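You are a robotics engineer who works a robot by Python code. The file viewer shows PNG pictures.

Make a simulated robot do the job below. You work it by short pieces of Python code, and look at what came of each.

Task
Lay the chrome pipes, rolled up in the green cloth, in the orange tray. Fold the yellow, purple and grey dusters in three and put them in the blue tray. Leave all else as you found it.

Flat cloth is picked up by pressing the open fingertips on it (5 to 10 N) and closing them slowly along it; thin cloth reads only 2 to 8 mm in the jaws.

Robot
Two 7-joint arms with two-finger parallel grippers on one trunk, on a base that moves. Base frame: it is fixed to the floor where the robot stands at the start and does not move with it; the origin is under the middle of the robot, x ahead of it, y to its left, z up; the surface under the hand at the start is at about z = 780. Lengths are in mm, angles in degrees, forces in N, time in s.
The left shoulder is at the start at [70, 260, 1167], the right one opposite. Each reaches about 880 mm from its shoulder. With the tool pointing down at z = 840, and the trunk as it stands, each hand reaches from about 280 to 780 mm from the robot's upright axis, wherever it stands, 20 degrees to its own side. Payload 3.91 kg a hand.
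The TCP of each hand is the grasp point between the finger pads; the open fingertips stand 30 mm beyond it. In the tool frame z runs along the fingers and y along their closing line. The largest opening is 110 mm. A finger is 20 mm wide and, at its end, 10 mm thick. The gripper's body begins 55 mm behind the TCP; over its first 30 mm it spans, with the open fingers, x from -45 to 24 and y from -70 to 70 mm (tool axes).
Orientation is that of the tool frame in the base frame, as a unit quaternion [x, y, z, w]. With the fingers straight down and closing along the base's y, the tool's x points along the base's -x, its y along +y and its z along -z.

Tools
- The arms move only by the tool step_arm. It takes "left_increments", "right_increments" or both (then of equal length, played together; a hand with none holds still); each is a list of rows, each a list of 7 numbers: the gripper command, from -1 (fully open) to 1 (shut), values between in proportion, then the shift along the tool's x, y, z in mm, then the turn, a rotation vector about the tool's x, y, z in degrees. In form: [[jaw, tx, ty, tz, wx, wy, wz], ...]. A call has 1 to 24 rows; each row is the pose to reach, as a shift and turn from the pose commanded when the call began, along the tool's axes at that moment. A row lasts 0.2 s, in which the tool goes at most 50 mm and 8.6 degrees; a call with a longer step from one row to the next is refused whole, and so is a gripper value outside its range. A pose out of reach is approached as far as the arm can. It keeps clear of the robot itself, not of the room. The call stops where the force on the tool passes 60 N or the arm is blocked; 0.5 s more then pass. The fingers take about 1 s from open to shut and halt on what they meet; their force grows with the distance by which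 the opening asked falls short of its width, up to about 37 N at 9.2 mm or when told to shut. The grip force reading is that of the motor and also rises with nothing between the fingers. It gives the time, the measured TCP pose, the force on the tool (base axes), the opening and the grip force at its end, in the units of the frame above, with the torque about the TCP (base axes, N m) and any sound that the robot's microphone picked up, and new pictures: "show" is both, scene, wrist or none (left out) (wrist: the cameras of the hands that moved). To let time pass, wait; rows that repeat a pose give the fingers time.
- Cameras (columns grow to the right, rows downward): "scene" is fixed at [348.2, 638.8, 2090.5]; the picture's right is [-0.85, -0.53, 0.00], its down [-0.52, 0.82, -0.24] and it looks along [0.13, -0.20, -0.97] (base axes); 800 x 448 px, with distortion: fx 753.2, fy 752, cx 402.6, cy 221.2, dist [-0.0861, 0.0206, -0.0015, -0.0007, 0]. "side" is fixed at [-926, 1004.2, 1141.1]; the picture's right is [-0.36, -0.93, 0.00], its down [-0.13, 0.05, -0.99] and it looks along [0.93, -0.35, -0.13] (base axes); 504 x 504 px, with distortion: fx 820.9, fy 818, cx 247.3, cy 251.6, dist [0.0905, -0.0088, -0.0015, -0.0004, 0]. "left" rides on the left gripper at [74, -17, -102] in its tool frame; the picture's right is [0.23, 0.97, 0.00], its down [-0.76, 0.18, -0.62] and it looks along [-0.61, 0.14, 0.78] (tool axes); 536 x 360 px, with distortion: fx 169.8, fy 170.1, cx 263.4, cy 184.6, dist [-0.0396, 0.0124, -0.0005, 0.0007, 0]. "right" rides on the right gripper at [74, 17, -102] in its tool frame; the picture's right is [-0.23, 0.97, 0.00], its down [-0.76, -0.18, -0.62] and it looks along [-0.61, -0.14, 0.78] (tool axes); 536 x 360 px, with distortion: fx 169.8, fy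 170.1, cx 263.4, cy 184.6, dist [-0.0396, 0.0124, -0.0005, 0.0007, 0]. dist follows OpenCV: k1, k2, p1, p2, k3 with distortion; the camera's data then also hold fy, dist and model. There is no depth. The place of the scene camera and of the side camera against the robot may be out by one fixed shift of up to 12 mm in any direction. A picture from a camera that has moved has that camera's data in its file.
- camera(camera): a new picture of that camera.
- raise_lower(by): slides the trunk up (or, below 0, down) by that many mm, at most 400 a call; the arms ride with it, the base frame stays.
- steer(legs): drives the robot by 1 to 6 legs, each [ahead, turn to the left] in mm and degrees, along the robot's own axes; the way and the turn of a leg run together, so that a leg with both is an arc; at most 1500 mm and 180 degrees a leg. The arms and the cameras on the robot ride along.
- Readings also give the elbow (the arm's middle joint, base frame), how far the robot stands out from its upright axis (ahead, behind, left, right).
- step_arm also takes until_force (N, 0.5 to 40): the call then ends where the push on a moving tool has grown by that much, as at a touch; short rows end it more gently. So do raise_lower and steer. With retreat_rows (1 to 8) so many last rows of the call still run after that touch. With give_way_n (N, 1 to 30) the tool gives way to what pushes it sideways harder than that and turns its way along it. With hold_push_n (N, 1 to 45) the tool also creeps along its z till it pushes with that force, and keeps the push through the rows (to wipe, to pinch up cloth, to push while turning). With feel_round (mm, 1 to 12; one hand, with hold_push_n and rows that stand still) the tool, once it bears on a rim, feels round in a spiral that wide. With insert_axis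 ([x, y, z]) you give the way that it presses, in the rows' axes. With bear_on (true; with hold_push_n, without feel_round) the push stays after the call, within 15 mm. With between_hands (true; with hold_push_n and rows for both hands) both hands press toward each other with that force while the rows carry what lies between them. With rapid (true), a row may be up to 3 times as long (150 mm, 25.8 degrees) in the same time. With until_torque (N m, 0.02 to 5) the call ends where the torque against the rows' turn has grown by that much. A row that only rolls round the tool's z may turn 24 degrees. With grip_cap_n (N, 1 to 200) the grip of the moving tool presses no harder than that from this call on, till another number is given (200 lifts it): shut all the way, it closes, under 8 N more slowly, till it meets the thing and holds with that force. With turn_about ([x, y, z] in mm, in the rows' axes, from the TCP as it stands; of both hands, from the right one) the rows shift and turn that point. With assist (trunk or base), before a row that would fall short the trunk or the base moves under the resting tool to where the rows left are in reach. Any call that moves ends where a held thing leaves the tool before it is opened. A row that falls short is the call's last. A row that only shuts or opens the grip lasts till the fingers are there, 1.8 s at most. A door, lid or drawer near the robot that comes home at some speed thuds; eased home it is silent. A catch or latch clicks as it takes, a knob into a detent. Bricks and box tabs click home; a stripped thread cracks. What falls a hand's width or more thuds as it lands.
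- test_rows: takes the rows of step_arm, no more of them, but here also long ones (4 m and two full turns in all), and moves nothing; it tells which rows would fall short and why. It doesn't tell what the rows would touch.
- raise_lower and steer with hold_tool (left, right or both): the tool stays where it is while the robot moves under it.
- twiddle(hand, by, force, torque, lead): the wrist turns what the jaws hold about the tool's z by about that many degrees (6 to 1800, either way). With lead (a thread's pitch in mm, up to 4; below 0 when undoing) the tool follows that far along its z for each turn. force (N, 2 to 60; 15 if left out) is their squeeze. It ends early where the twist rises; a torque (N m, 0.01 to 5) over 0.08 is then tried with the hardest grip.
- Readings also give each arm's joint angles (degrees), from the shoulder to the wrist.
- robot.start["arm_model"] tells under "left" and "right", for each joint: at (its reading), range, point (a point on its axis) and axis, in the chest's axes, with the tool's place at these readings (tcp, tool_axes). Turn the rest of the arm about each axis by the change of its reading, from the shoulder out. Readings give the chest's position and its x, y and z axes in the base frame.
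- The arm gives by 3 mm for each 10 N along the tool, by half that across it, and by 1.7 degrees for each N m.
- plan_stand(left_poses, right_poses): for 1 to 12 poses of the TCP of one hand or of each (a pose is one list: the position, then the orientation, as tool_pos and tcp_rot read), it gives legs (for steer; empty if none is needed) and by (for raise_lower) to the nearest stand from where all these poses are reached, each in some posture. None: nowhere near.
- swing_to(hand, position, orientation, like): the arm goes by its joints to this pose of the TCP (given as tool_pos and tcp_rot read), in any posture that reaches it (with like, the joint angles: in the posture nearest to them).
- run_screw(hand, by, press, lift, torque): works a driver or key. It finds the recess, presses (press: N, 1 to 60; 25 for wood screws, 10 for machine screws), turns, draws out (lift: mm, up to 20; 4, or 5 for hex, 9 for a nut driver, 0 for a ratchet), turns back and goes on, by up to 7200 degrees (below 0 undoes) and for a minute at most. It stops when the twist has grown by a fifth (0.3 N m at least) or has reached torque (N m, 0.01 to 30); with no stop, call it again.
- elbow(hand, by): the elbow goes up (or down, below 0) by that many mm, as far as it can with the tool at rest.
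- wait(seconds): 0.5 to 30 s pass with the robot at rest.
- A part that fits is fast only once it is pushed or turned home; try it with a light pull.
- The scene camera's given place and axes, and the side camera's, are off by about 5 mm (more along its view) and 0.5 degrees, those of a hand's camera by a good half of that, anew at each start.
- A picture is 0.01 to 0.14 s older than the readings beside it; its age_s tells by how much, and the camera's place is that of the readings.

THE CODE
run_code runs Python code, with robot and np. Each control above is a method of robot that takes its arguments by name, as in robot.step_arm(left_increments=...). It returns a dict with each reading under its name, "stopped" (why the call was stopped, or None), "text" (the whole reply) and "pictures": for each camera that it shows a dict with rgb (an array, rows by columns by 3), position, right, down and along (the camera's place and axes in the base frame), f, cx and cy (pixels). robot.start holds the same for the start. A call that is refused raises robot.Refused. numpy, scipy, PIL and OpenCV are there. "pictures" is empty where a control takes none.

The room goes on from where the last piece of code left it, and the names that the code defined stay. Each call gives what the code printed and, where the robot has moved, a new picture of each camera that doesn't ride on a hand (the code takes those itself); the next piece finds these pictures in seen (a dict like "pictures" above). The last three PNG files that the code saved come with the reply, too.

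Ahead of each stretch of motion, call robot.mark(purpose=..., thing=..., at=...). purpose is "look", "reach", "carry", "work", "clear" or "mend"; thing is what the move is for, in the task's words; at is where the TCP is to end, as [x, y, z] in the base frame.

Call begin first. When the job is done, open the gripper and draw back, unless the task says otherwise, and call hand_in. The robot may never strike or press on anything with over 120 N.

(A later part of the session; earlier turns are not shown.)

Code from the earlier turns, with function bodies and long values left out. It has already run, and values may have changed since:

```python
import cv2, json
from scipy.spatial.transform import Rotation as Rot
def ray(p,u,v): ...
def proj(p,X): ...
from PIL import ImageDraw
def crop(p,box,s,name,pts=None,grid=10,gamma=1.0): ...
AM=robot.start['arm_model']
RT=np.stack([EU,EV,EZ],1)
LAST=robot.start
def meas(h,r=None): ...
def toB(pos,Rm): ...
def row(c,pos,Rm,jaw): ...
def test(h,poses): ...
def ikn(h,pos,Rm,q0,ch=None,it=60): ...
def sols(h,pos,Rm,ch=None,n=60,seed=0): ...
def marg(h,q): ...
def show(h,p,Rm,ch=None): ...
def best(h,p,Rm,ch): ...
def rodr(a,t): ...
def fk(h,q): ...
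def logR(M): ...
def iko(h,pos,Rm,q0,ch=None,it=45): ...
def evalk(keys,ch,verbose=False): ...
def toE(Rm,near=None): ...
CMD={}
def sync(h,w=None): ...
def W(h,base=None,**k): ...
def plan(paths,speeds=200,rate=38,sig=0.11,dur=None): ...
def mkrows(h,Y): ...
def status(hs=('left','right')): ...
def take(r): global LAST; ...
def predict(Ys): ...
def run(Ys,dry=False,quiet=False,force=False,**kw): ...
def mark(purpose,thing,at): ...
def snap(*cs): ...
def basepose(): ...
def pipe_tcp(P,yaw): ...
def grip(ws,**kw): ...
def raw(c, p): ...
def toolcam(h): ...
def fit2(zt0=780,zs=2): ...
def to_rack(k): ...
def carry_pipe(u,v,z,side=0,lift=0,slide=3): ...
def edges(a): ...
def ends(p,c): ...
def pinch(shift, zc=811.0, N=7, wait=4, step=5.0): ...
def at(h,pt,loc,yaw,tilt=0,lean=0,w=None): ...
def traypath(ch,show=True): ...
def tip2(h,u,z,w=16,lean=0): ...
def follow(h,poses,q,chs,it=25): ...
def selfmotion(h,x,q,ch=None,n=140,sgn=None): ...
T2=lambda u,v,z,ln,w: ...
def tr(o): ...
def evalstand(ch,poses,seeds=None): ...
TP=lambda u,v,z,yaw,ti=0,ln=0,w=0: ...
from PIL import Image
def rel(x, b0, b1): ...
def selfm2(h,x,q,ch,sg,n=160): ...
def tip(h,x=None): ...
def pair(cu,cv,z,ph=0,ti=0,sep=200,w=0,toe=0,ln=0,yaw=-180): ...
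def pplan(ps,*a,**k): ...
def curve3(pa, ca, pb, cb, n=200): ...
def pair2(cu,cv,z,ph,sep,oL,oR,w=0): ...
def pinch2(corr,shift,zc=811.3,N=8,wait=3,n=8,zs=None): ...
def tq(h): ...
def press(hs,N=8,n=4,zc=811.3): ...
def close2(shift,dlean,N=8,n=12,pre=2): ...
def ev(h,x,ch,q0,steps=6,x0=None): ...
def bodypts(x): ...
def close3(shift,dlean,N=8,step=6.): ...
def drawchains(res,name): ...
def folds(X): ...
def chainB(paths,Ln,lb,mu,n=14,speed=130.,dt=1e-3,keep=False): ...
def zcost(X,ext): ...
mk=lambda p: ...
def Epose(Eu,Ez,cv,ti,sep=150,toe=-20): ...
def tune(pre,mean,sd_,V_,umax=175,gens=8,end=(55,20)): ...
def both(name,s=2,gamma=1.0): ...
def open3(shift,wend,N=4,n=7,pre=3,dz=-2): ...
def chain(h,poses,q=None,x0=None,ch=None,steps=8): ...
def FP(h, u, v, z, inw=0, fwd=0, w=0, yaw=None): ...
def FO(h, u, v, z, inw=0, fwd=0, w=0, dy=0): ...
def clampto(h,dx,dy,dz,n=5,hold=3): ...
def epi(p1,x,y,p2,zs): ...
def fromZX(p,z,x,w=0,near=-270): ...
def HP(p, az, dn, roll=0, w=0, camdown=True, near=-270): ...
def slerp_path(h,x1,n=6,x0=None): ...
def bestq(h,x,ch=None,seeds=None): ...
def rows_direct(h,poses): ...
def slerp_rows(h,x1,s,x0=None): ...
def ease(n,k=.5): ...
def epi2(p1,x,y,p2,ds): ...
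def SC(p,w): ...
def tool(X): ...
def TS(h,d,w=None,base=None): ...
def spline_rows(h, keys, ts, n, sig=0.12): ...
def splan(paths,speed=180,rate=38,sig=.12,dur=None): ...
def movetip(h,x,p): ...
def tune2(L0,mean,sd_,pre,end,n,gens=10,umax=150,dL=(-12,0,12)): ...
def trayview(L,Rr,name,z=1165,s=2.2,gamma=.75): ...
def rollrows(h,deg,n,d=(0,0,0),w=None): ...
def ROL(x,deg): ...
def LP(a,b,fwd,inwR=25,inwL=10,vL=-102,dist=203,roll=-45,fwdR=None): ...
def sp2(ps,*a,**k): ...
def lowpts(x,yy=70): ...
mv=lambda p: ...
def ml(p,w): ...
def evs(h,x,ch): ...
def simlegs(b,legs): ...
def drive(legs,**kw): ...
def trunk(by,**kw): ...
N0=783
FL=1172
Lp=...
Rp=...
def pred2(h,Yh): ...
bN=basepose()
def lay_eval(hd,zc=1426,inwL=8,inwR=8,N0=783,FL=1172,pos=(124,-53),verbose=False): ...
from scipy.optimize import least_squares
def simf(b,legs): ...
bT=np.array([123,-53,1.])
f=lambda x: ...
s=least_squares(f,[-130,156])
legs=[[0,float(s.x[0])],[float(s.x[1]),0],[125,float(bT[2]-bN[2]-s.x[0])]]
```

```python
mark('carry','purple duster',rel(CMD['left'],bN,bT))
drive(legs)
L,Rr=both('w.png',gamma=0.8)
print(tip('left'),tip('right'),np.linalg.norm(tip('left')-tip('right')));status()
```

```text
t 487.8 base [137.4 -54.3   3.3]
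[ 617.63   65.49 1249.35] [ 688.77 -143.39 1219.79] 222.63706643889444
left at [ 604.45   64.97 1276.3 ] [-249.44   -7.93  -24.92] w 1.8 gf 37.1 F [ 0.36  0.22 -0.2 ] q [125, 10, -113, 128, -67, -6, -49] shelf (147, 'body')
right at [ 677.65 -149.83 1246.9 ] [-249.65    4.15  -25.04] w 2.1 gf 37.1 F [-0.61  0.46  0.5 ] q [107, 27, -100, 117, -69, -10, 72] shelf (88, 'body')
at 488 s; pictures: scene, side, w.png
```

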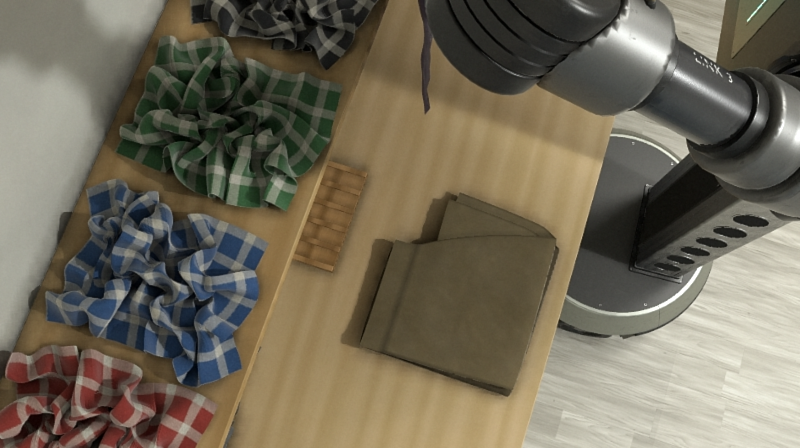

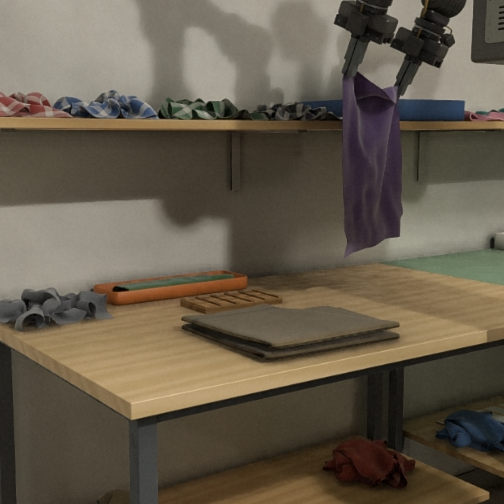

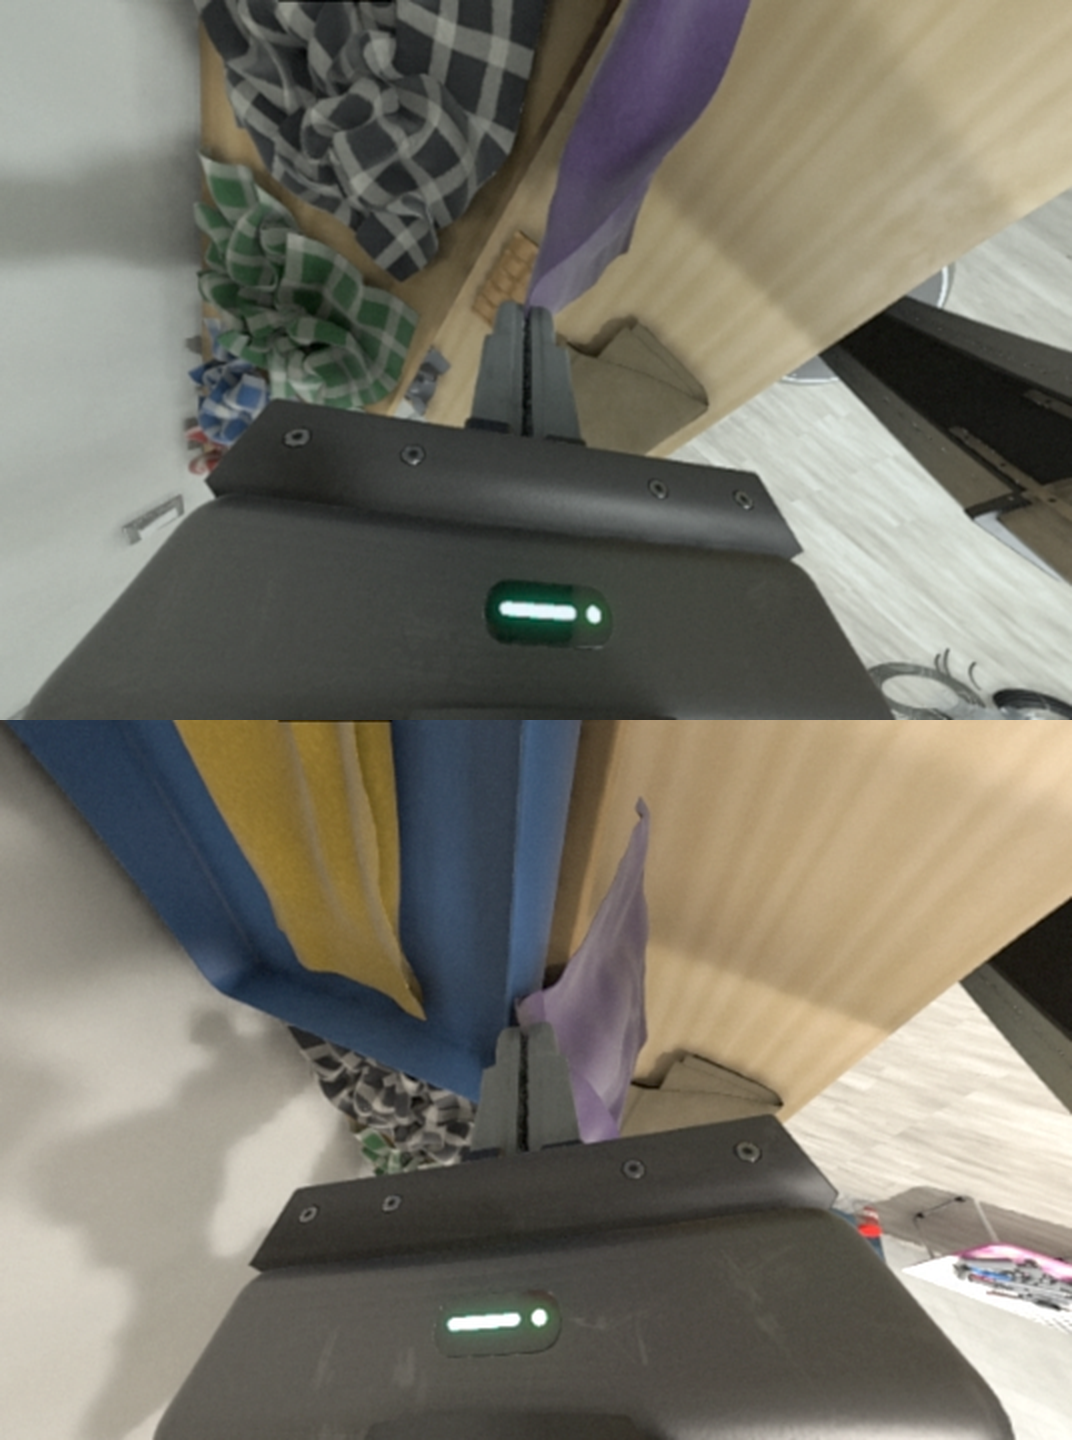

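```python
bN=basepose()
def PR(u,zl,dz,fwd,vL=-112,dist=226,inwL=16,inwR=8,du=0,fwdR=None):
    dv=np.sqrt(dist**2-dz**2-du**2)
    return {'left':FO('left',u,vL,zl,inwL,fwd),'right':FO('right',u+du,vL-dv,zl-dz,inwR,fwd if fwdR is None else fwdR)}
A1={'left':TP(630,30,1340,-255,-10,-32),'right':TP(675,-185,1310,-255,6,-32)}
A2=PR(675,1500,30,48,vL=-70,dist=223)
A3=PR(715,1598,30,55,vL=-105)
A4=PR(860,1596,30,58)
for h in ('left','right'): chain(h,[p[h] for p in (A1,A2,A3,A4)])
Y=sp2([A1,A2,A3,A4],speed=[180,220,200,170])
print([round(np.linalg.norm(tip('left',a)-tip('right',b))) for a,b in zip(Y['left'],Y['right'])])
run(Y,dry=True)
```

```text
left [ 630.   30. 1340.] [-255.  -10.  -32.] m 16 19 q [140, 7, -115, 125, -59, 0, -55] elb [ 443.  239. 1709.] shelf (221, 'body')
   left [ 675.  -70. 1500.] [-270.  -16.  -48.] m 21 25 q [145, 7, -103, 108, -58, 0, -81] elb [ 414.  237. 1732.] shelf (316, 'body')
   left [ 715. -105. 1598.] [-270.  -16.  -55.] m 22 22 q [148, 1, -102, 87, -60, 5, -94] elb [ 399.  197. 1743.] shelf (387, 'body')
   left [ 860. -112. 1596.] [-270.  -16.  -58.] m 14 14 q [134, -9, -107, 52, -54, 7, -119] elb [ 468.  138. 1676.] shelf (369, 'body')
   right [ 675. -185. 1310.] [-255.    6.  -32.] m 16 16 q [130, 32, -115, 128, -57, -6, 81] elb [ 495. -475. 1631.] shelf (171, 'body')
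   right [ 675. -291. 1470.] [-270.    8.  -48.] m 13 14 q [152, 46, -114, 130, -68, -1, 85] elb [ 380. -554. 1670.] shelf (295, 'body')
   right [ 715. -329. 1568.] [-270.    8.  -55.] m 14 14 q [155, 48, -111, 114, -70, 2, 67] elb [ 363. -566. 1669.] shelf (363, 'body')
   right [ 860. -336. 1566.] [-270.    8.  -58.] m 16 25 q [139, 41, -111, 87, -59, -2, 48] elb [ 443. -524. 1648.] shelf (343, 'body')
[222, 222, 222, 221, 221, 221, 222, 223, 224, 225, 226, 226, 226, 226, 226, 226]
 predict left 16 rows; shelf (155, 'body') (155, 'body') margin 14 end q [ 134.   -9. -108.   52.  -53.    7. -118.]
 predict right 16 rows; shelf (97, 'body') (97, 'body') margin 13 end q [ 139.   41. -111.   87.  -59.   -2.   48.]
  every row is in reach
at 489 s; pictures: scene, side
```

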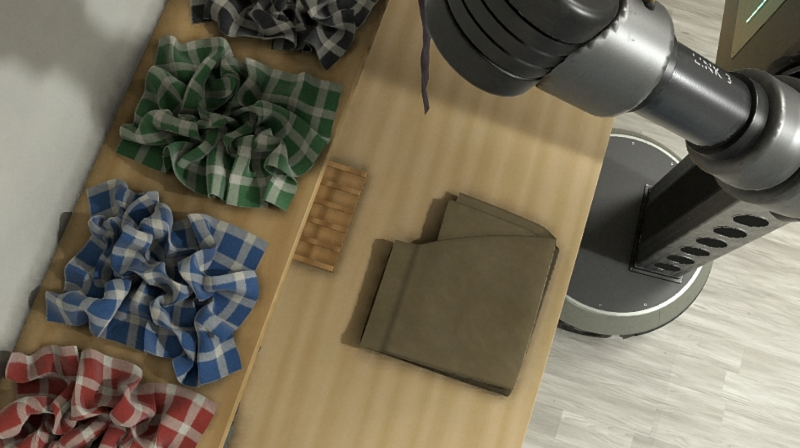

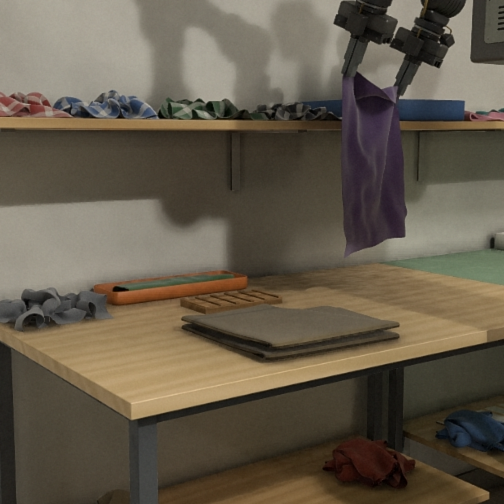

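```python
S,Sc=snap('side','scene')
crop(S,(325,55,425,270),5,'c.png',gamma=.7)
def plane_hit(p,x,y,A,B):
    o,d=ray(p,x,y);o=RT.T@o;d=RT.T@d;n=np.cross(B-A,[0,0,1.]);return o+d*((A-o)@n)/(d@n)
def side_rect(S,A,B,name,z0,z1,s=2.2,pad=60,gamma=.7):
    e=(B-A)*[1,1,0];Ld=np.linalg.norm(e);e/=Ld
    xs=np.arange(-pad,Ld+pad,1/s);zs=np.arange(z1,z0,-1/s);X,Z=np.meshgrid(xs,zs)
    P=(A*[1,1,0])+X[...,None]*e+Z[...,None]*np.array([0,0,1.])
    uv=proj(S,(P.reshape(-1,3)@RT.T)).reshape(*X.shape,2).astype(np.float32)
    a=(255*(S['rgb']/255.)**gamma).astype(np.uint8);im=Image.fromarray(cv2.remap(a,uv[...,0],uv[...,1],cv2.INTER_CUBIC));d=ImageDraw.Draw(im,'RGBA')
    for z in range(int(np.ceil(z0/20))*20,int(z1),20): y=(z1-z)*s;d.line([0,y,im.width,y],fill=(255,255,255,60));d.text((2,y-11),str(z),fill=(255,255,0))
    for x in range(-40,int(Ld+pad),20): X_=(x+pad)*s;d.line([X_,0,X_,im.height],fill=(255,255,255,40));d.text((X_+2,2),str(x),fill=(255,255,0))
    for q in (A,B):
        X_=((q-A)@e+pad)*s;y=(z1-q[2])*s;d.ellipse([X_-3,y-3,X_+3,y+3],outline=(255,0,0))
    im.save(name)
side_rect(S,tip('left'),tip('right'),'r.png',840,1290)
```

```text
at 489 s; pictures: c.png, r.png
```

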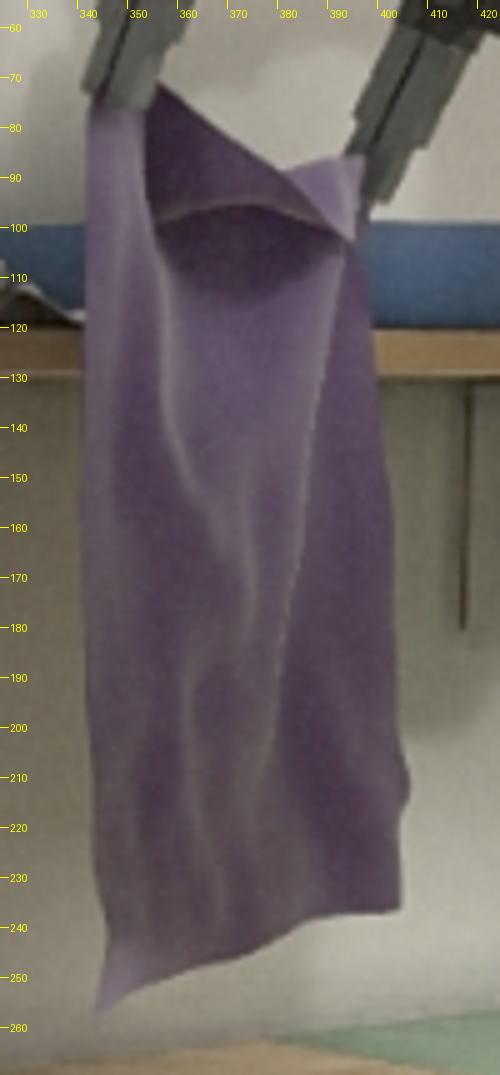

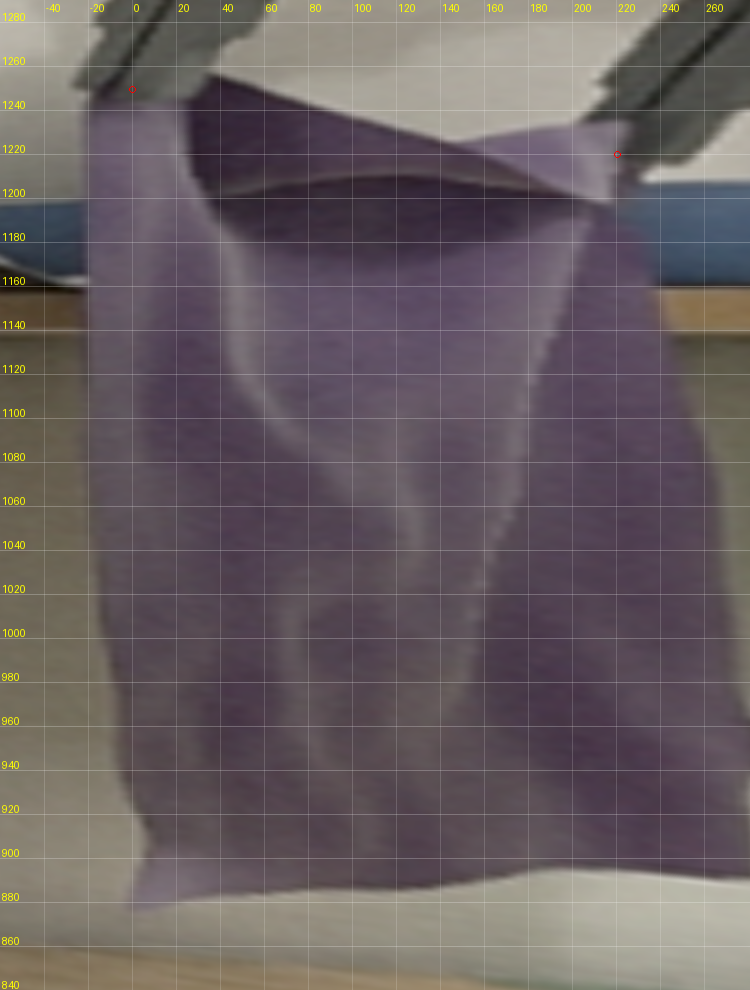

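```python
A1={'left':TP(630,32,1345,-255,-10,-32),'right':TP(675,-185,1308,-255,6,-32)}
A2=PR(675,1505,43,48,vL=-60,dist=230)
A3=PR(715,1610,43,55,vL=-95,dist=235)
A4=PR(862,1606,43,58,vL=-101,dist=238,inwL=18)
for h in ('left','right'): chain(h,[p[h] for p in (A3,A4)])
Y=sp2([A1,A2,A3,A4],speed=[180,220,190,140])
mark('carry','purple duster',A4['left'])
run(Y)
L,Rr=both('w.png',gamma=0.8)
S,=snap('side');side_rect(S,tip('left'),tip('right'),'r.png',1150,1450)
```

```text
left [ 715.  -95. 1610.] [-270.  -16.  -55.] m 19 21 q [149, 2, -102, 87, -60, 6, -96] elb [ 395.  205. 1746.] shelf (399, 'body')
   left [ 862. -101. 1606.] [-270.  -18.  -58.] m 17 17 q [134, -6, -106, 53, -52, 8, -120] elb [ 469.  154. 1680.] shelf (379, 'body')
   right [ 715. -326. 1567.] [-270.    8.  -55.] m 14 14 q [155, 48, -111, 115, -70, 2, 68] elb [ 364. -564. 1670.] shelf (362, 'body')
   right [ 862. -335. 1563.] [-270.    8.  -58.] m 16 26 q [138, 41, -111, 87, -58, -2, 48] elb [ 445. -523. 1646.] shelf (340, 'body')
left at [ 838.21  -90.19 1621.2 ] [-269.38  -18.41  -57.86] w 1.8 gf 37.0 F [ 0.58 -0.14 -0.5 ] q [136, -7, -111, 54, -49, 11, -116] shelf (379, 'body')
right at [ 837.07 -338.91 1578.9 ] [-269.86    8.07  -57.76] w 2.1 gf 36.5 F [-0.25  2.33 -0.1 ] q [137, 41, -108, 86, -60, -3, 46] shelf (341, 'body')
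at 494 s; pictures: scene, side, w.png, r.png
```

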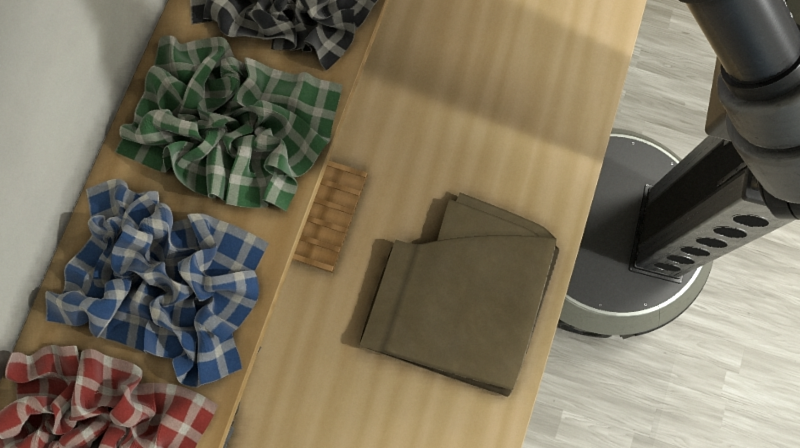

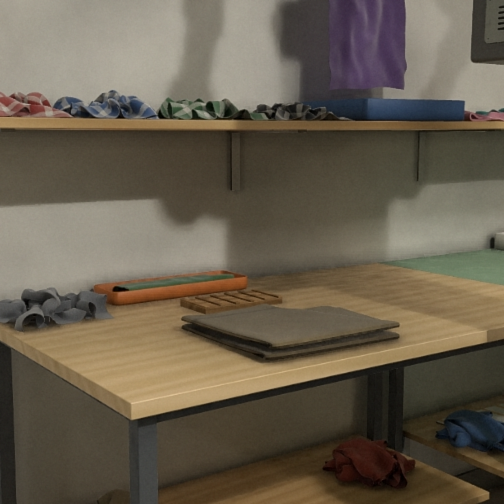

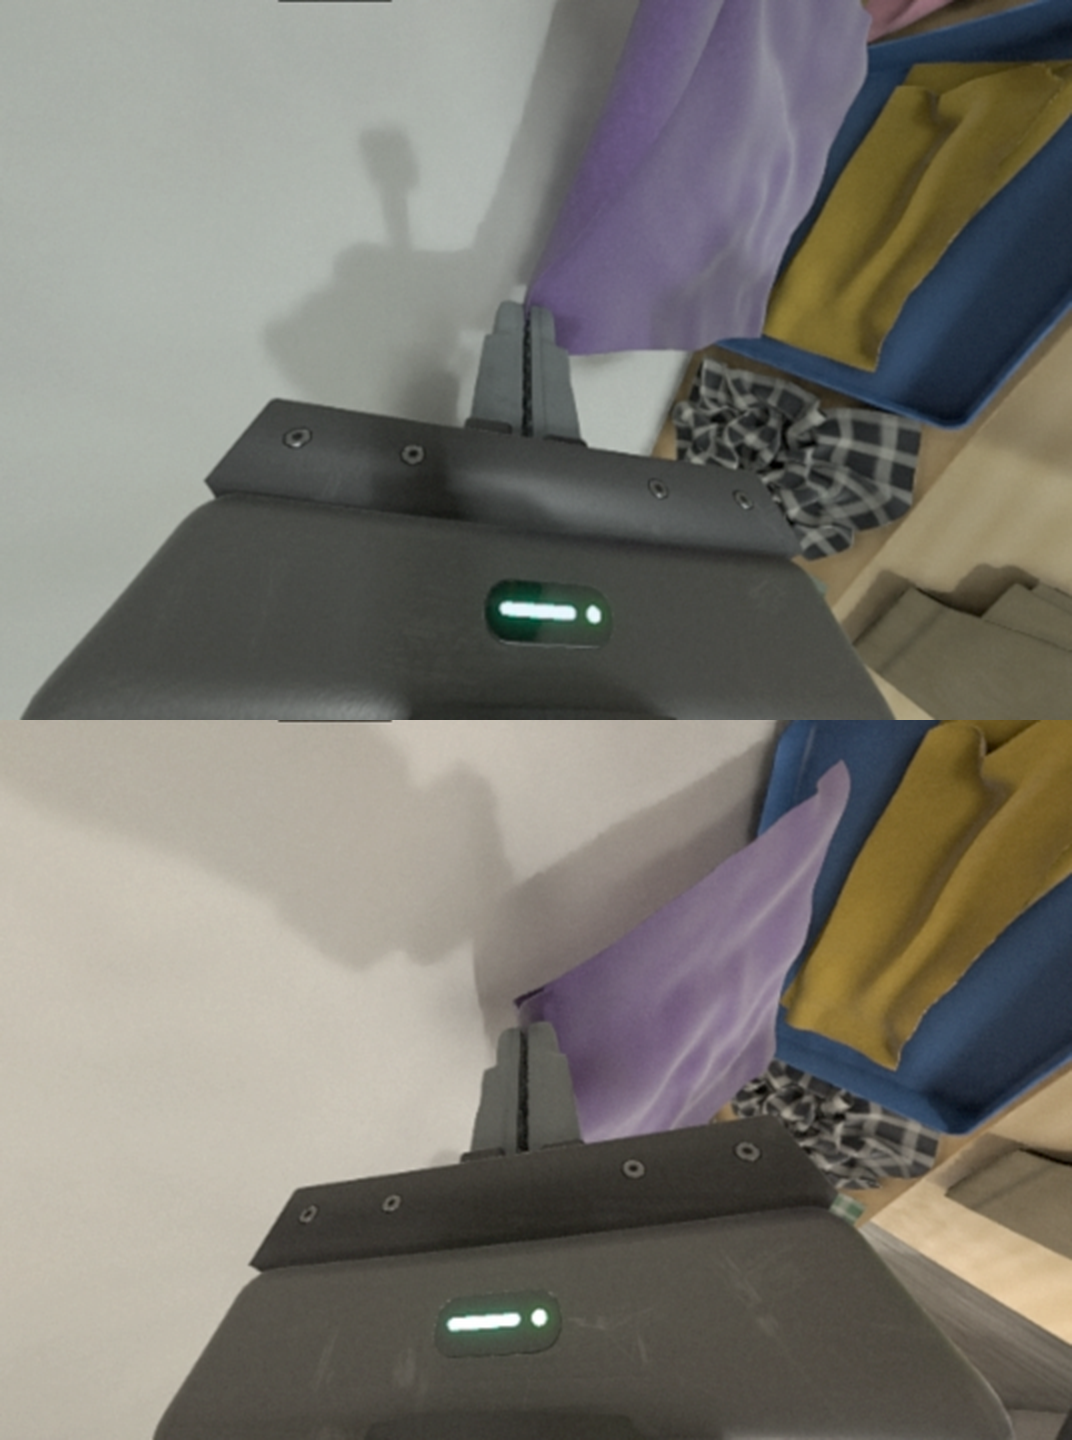

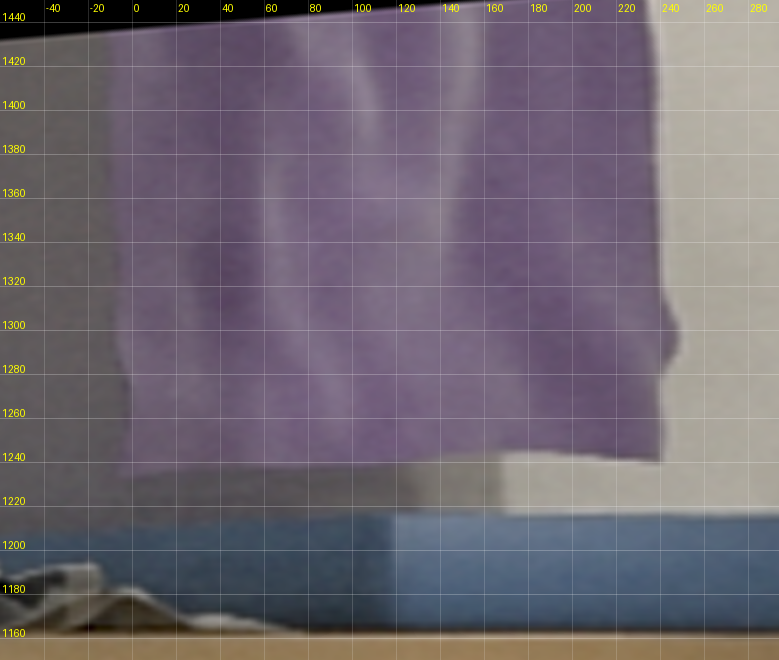

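```python
def LQ(a,zl,fwd,dz=46,du=0,dist=237,inwL=17,inwR=8,vL=-99,fwdR=None):
    u=N0+a-14*np.sin(np.radians(fwd))
    return PR(u,FL+zl,dz,fwd,vL=vL,dist=dist,inwL=inwL,inwR=inwR,du=du,fwdR=fwdR)
N0=787;FL=1172
ph1=[LQ(131,412,58,dz=45,du=-4),LQ(129,387,55,du=-4),LQ(102,358,50,du=-4),LQ(21,277,42,du=-4),LQ(-4,247,38,du=-4)]
for h in ('left','right'): chain(h,[p[h] for p in ph1])
Y=sp2(ph1,speed=[80,60,100,120,110])
run(Y,dry=True)
```

```text
left [ 906.  -99. 1584.] [-270.  -17.  -58.] m 11 11 q [129, -12, -112, 39, -48, 13, -125] elb [ 486.  120. 1649.] shelf (357, 'body')
   left [ 905.  -99. 1559.] [-270.  -17.  -55.] m 11 12 q [128, -11, -112, 41, -49, 14, -124] elb [ 491.  122. 1643.] shelf (338, 'body')
   left [ 878.  -99. 1530.] [-270.  -17.  -50.] m 12 15 q [129, -8, -109, 50, -52, 12, -120] elb [ 491.  143. 1649.] shelf (318, 'body')
   left [ 799.  -99. 1449.] [-270.  -17.  -42.] m 16 22 q [129, -1, -108, 78, -54, 5, -102] elb [ 490.  192. 1659.] shelf (252, 'body')
   left [ 774.  -99. 1419.] [-270.  -17.  -38.] m 22 23 q [129, 0, -108, 84, -53, 6, -97] elb [ 492.  197. 1657.] shelf (230, 'body')
   right [ 902. -332. 1539.] [-270.    8.  -58.] m 26 29 q [132, 38, -109, 80, -55, -4, 43] elb [ 474. -508. 1628.] shelf (316, 'body')
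   right [ 901. -331. 1513.] [-270.    8.  -55.] m 28 28 q [131, 38, -110, 81, -56, -3, 44] elb [ 478. -508. 1623.] shelf (296, 'body')
   right [ 874. -331. 1484.] [-270.    8.  -50.] m 26 26 q [132, 40, -113, 86, -58, 0, 49] elb [ 470. -516. 1625.] shelf (277, 'body')
   right [ 795. -331. 1403.] [-270.    8.  -42.] m 24 24 q [134, 46, -116, 106, -60, -3, 60] elb [ 448. -552. 1611.] shelf (212, 'body')
   right [ 770. -331. 1373.] [-270.    8.  -38.] m 23 23 q [133, 47, -117, 110, -61, -2, 63] elb [ 446. -558. 1605.] shelf (191, 'body')
 predict left 15 rows; shelf (230, 'body') (230, 'body') margin 11 end q [ 129.    0. -108.   84.  -53.    6.  -97.]
 predict right 15 rows; shelf (191, 'body') (191, 'body') margin 23 end q [ 133.   47. -117.  110.  -61.   -2.   63.]
  every row is in reach
at 496 s; pictures: scene, side
```

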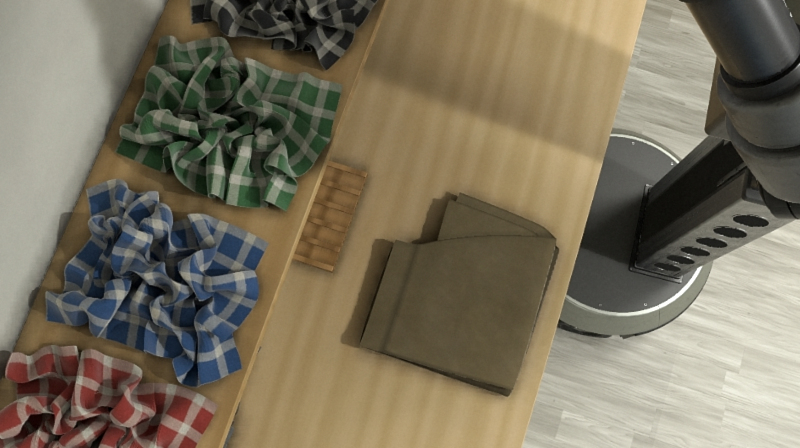

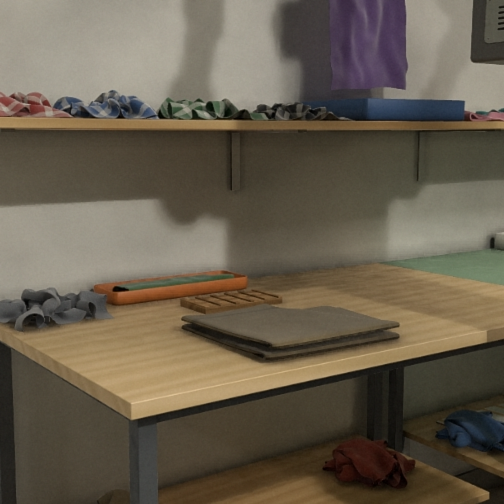

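```python
L,Rr=snap('left','right')
trayview(L,Rr,'t.png',z=1172)
```

```text
at 496 s; pictures: t.png
```

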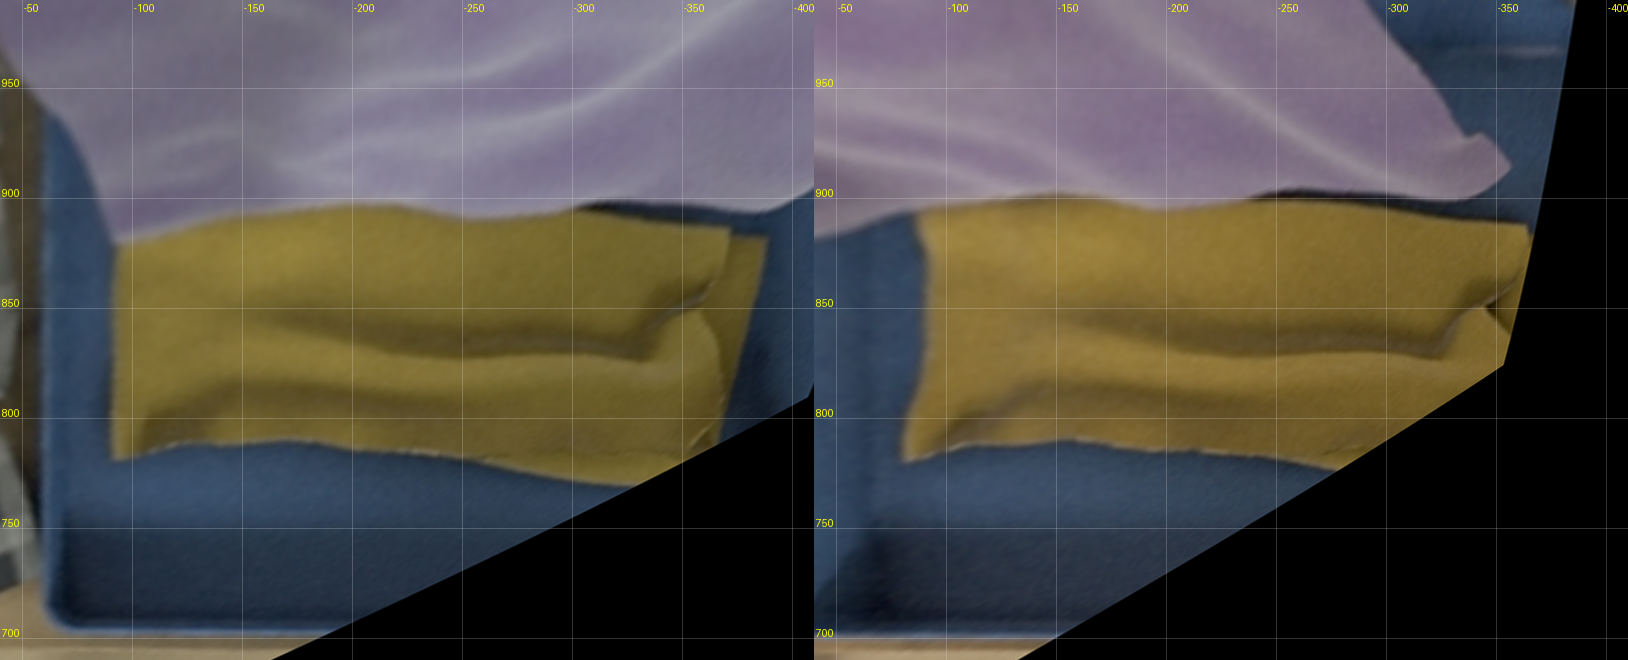

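```python
N0=783
ph1=[LQ(131,412,58,dz=45,du=-4),LQ(129,387,55,du=-4),LQ(102,358,50,du=-4),LQ(21,277,42,du=-4),LQ(-4,247,38,du=-4)]
Y=sp2(ph1,speed=[80,60,100,120,110])
mark('work','purple duster',ph1[-1]['left'])
run(Y)
L,Rr=both('w.png',gamma=0.8)
trayview(L,Rr,'t.png',z=1174)
```

```text
left at [ 753.44  -89.28 1441.6 ] [-269.92  -17.18  -37.9 ] w 1.8 gf 37.7 F [ 0.39 -0.1  -0.5 ] q [128, 1, -105, 84, -56, 4, -98] shelf (230, 'body')
right at [ 748.17 -335.13 1396.3 ] [-270.17    7.87  -37.91] w 2.1 gf 37.1 F [-0.05  1.04  0.3 ] q [130, 49, -111, 111, -66, -3, 64] shelf (191, 'body')
at 500 s; pictures: scene, side, w.png, t.png
```

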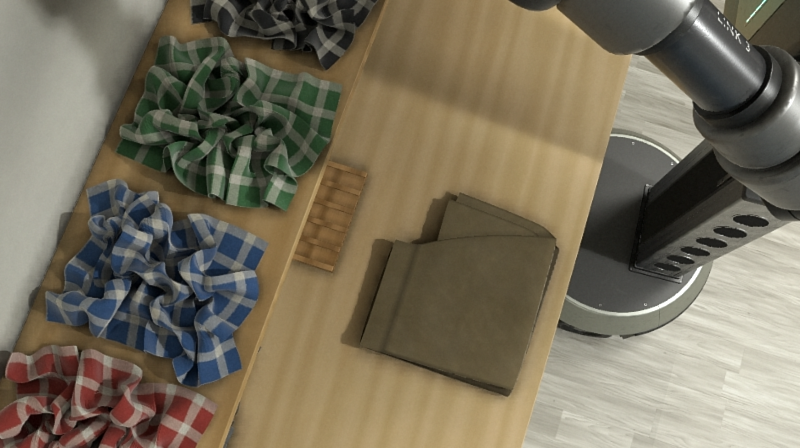

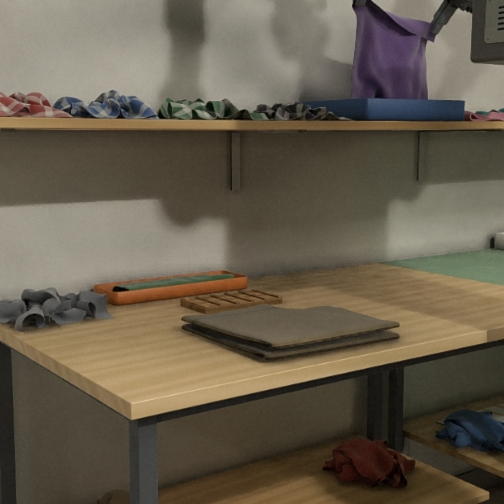

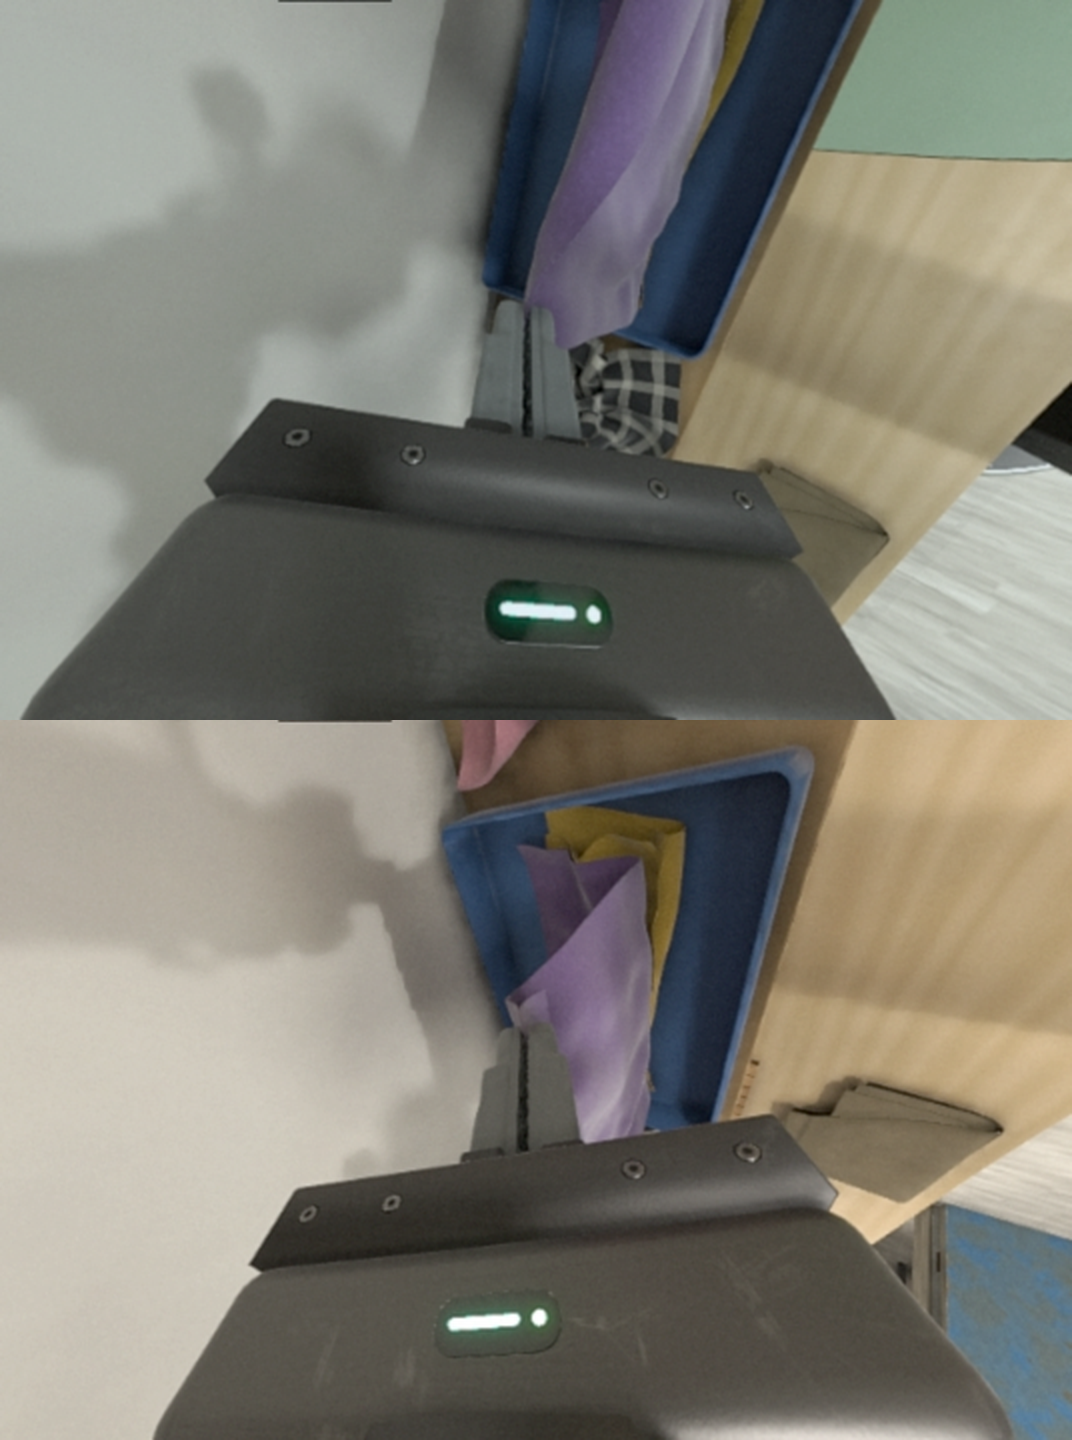

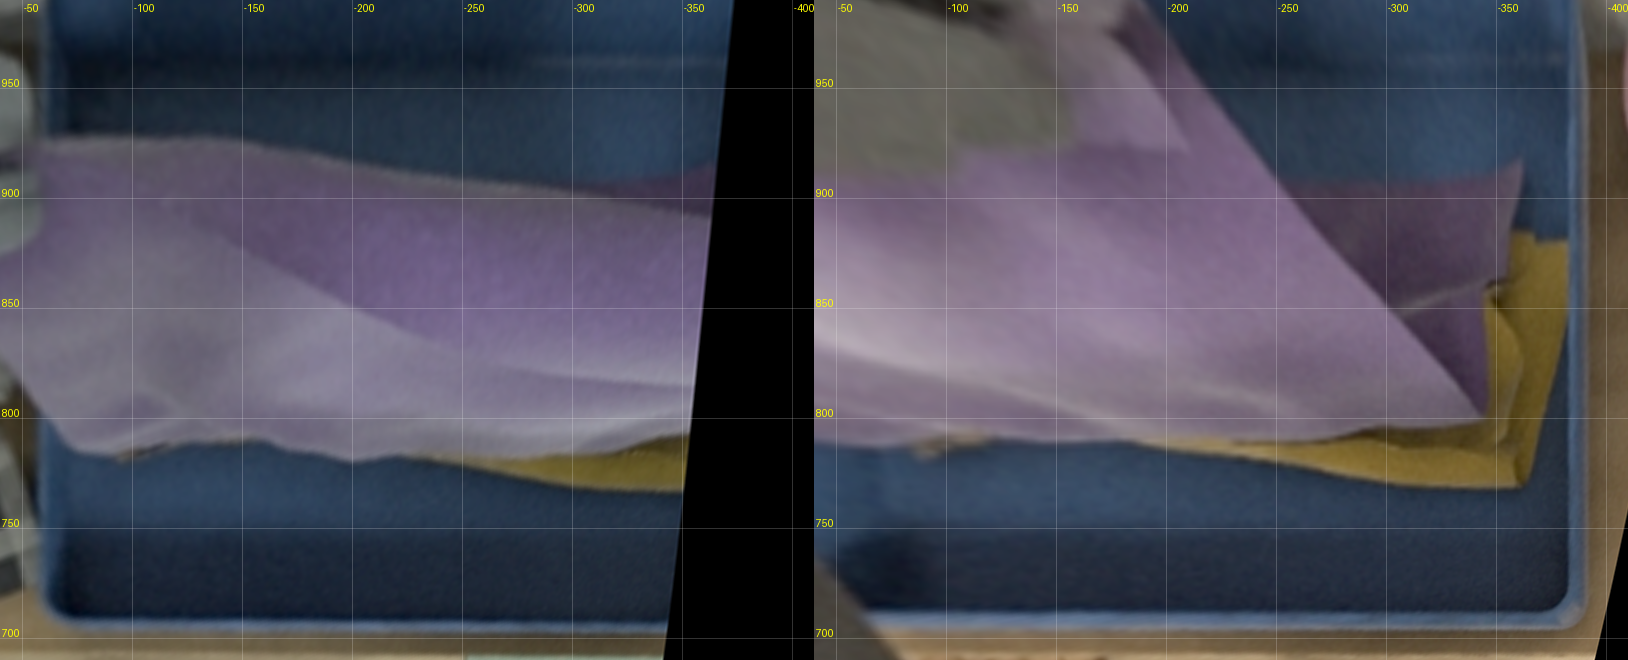

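```python
N0=783
ph2=[LQ(104,182,40,dz=43,du=-12),LQ(158,103,44,dz=42,du=-15)]
for h in ('left','right'): chain(h,[p[h] for p in ph2])
Y=sp2(ph2,speed=[120,100])
mark('work','purple duster',ph2[-1]['left'])
run(Y)
L,Rr=both('w.png',gamma=0.8)
trayview(L,Rr,'t.png',z=1178)
```

```text
left [ 878.  -99. 1354.] [-270.  -17.  -40.] m 18 18 q [113, -5, -106, 59, -52, 2, -118] elb [ 542.  165. 1566.] shelf (160, 'body')
   left [ 931.  -99. 1275.] [-270.  -17.  -44.] m 15 15 q [100, -8, -104, 45, -45, -5, -133] elb [ 561.  145. 1485.] shelf (74, 'body')
   right [ 866. -332. 1311.] [-270.    8.  -40.] m 23 30 q [116, 43, -111, 92, -54, -7, 49] elb [ 506. -532. 1545.] shelf (124, 'body')
   right [ 916. -332. 1233.] [-270.    8.  -44.] m 30 37 q [99, 42, -102, 82, -47, -16, 37] elb [ 533. -523. 1466.] shelf (38, 'body')
left at [ 911.74  -89.86 1295.5 ] [-270.31  -16.78  -43.92] w 1.8 gf 37.0 F [ 0.44  0.1  -0.3 ] q [105, -10, -120, 48, -37, 3, -120] shelf (74, 'body')
right at [ 895.78 -336.04 1254.8 ] [-270.21    8.28  -43.97] w 2.1 gf 37.2 F [-0.12  1.16  0.4 ] q [106, 40, -116, 83, -39, -12, 43] shelf (38, 'body')
at 503 s; pictures: scene, side, w.png, t.png
```

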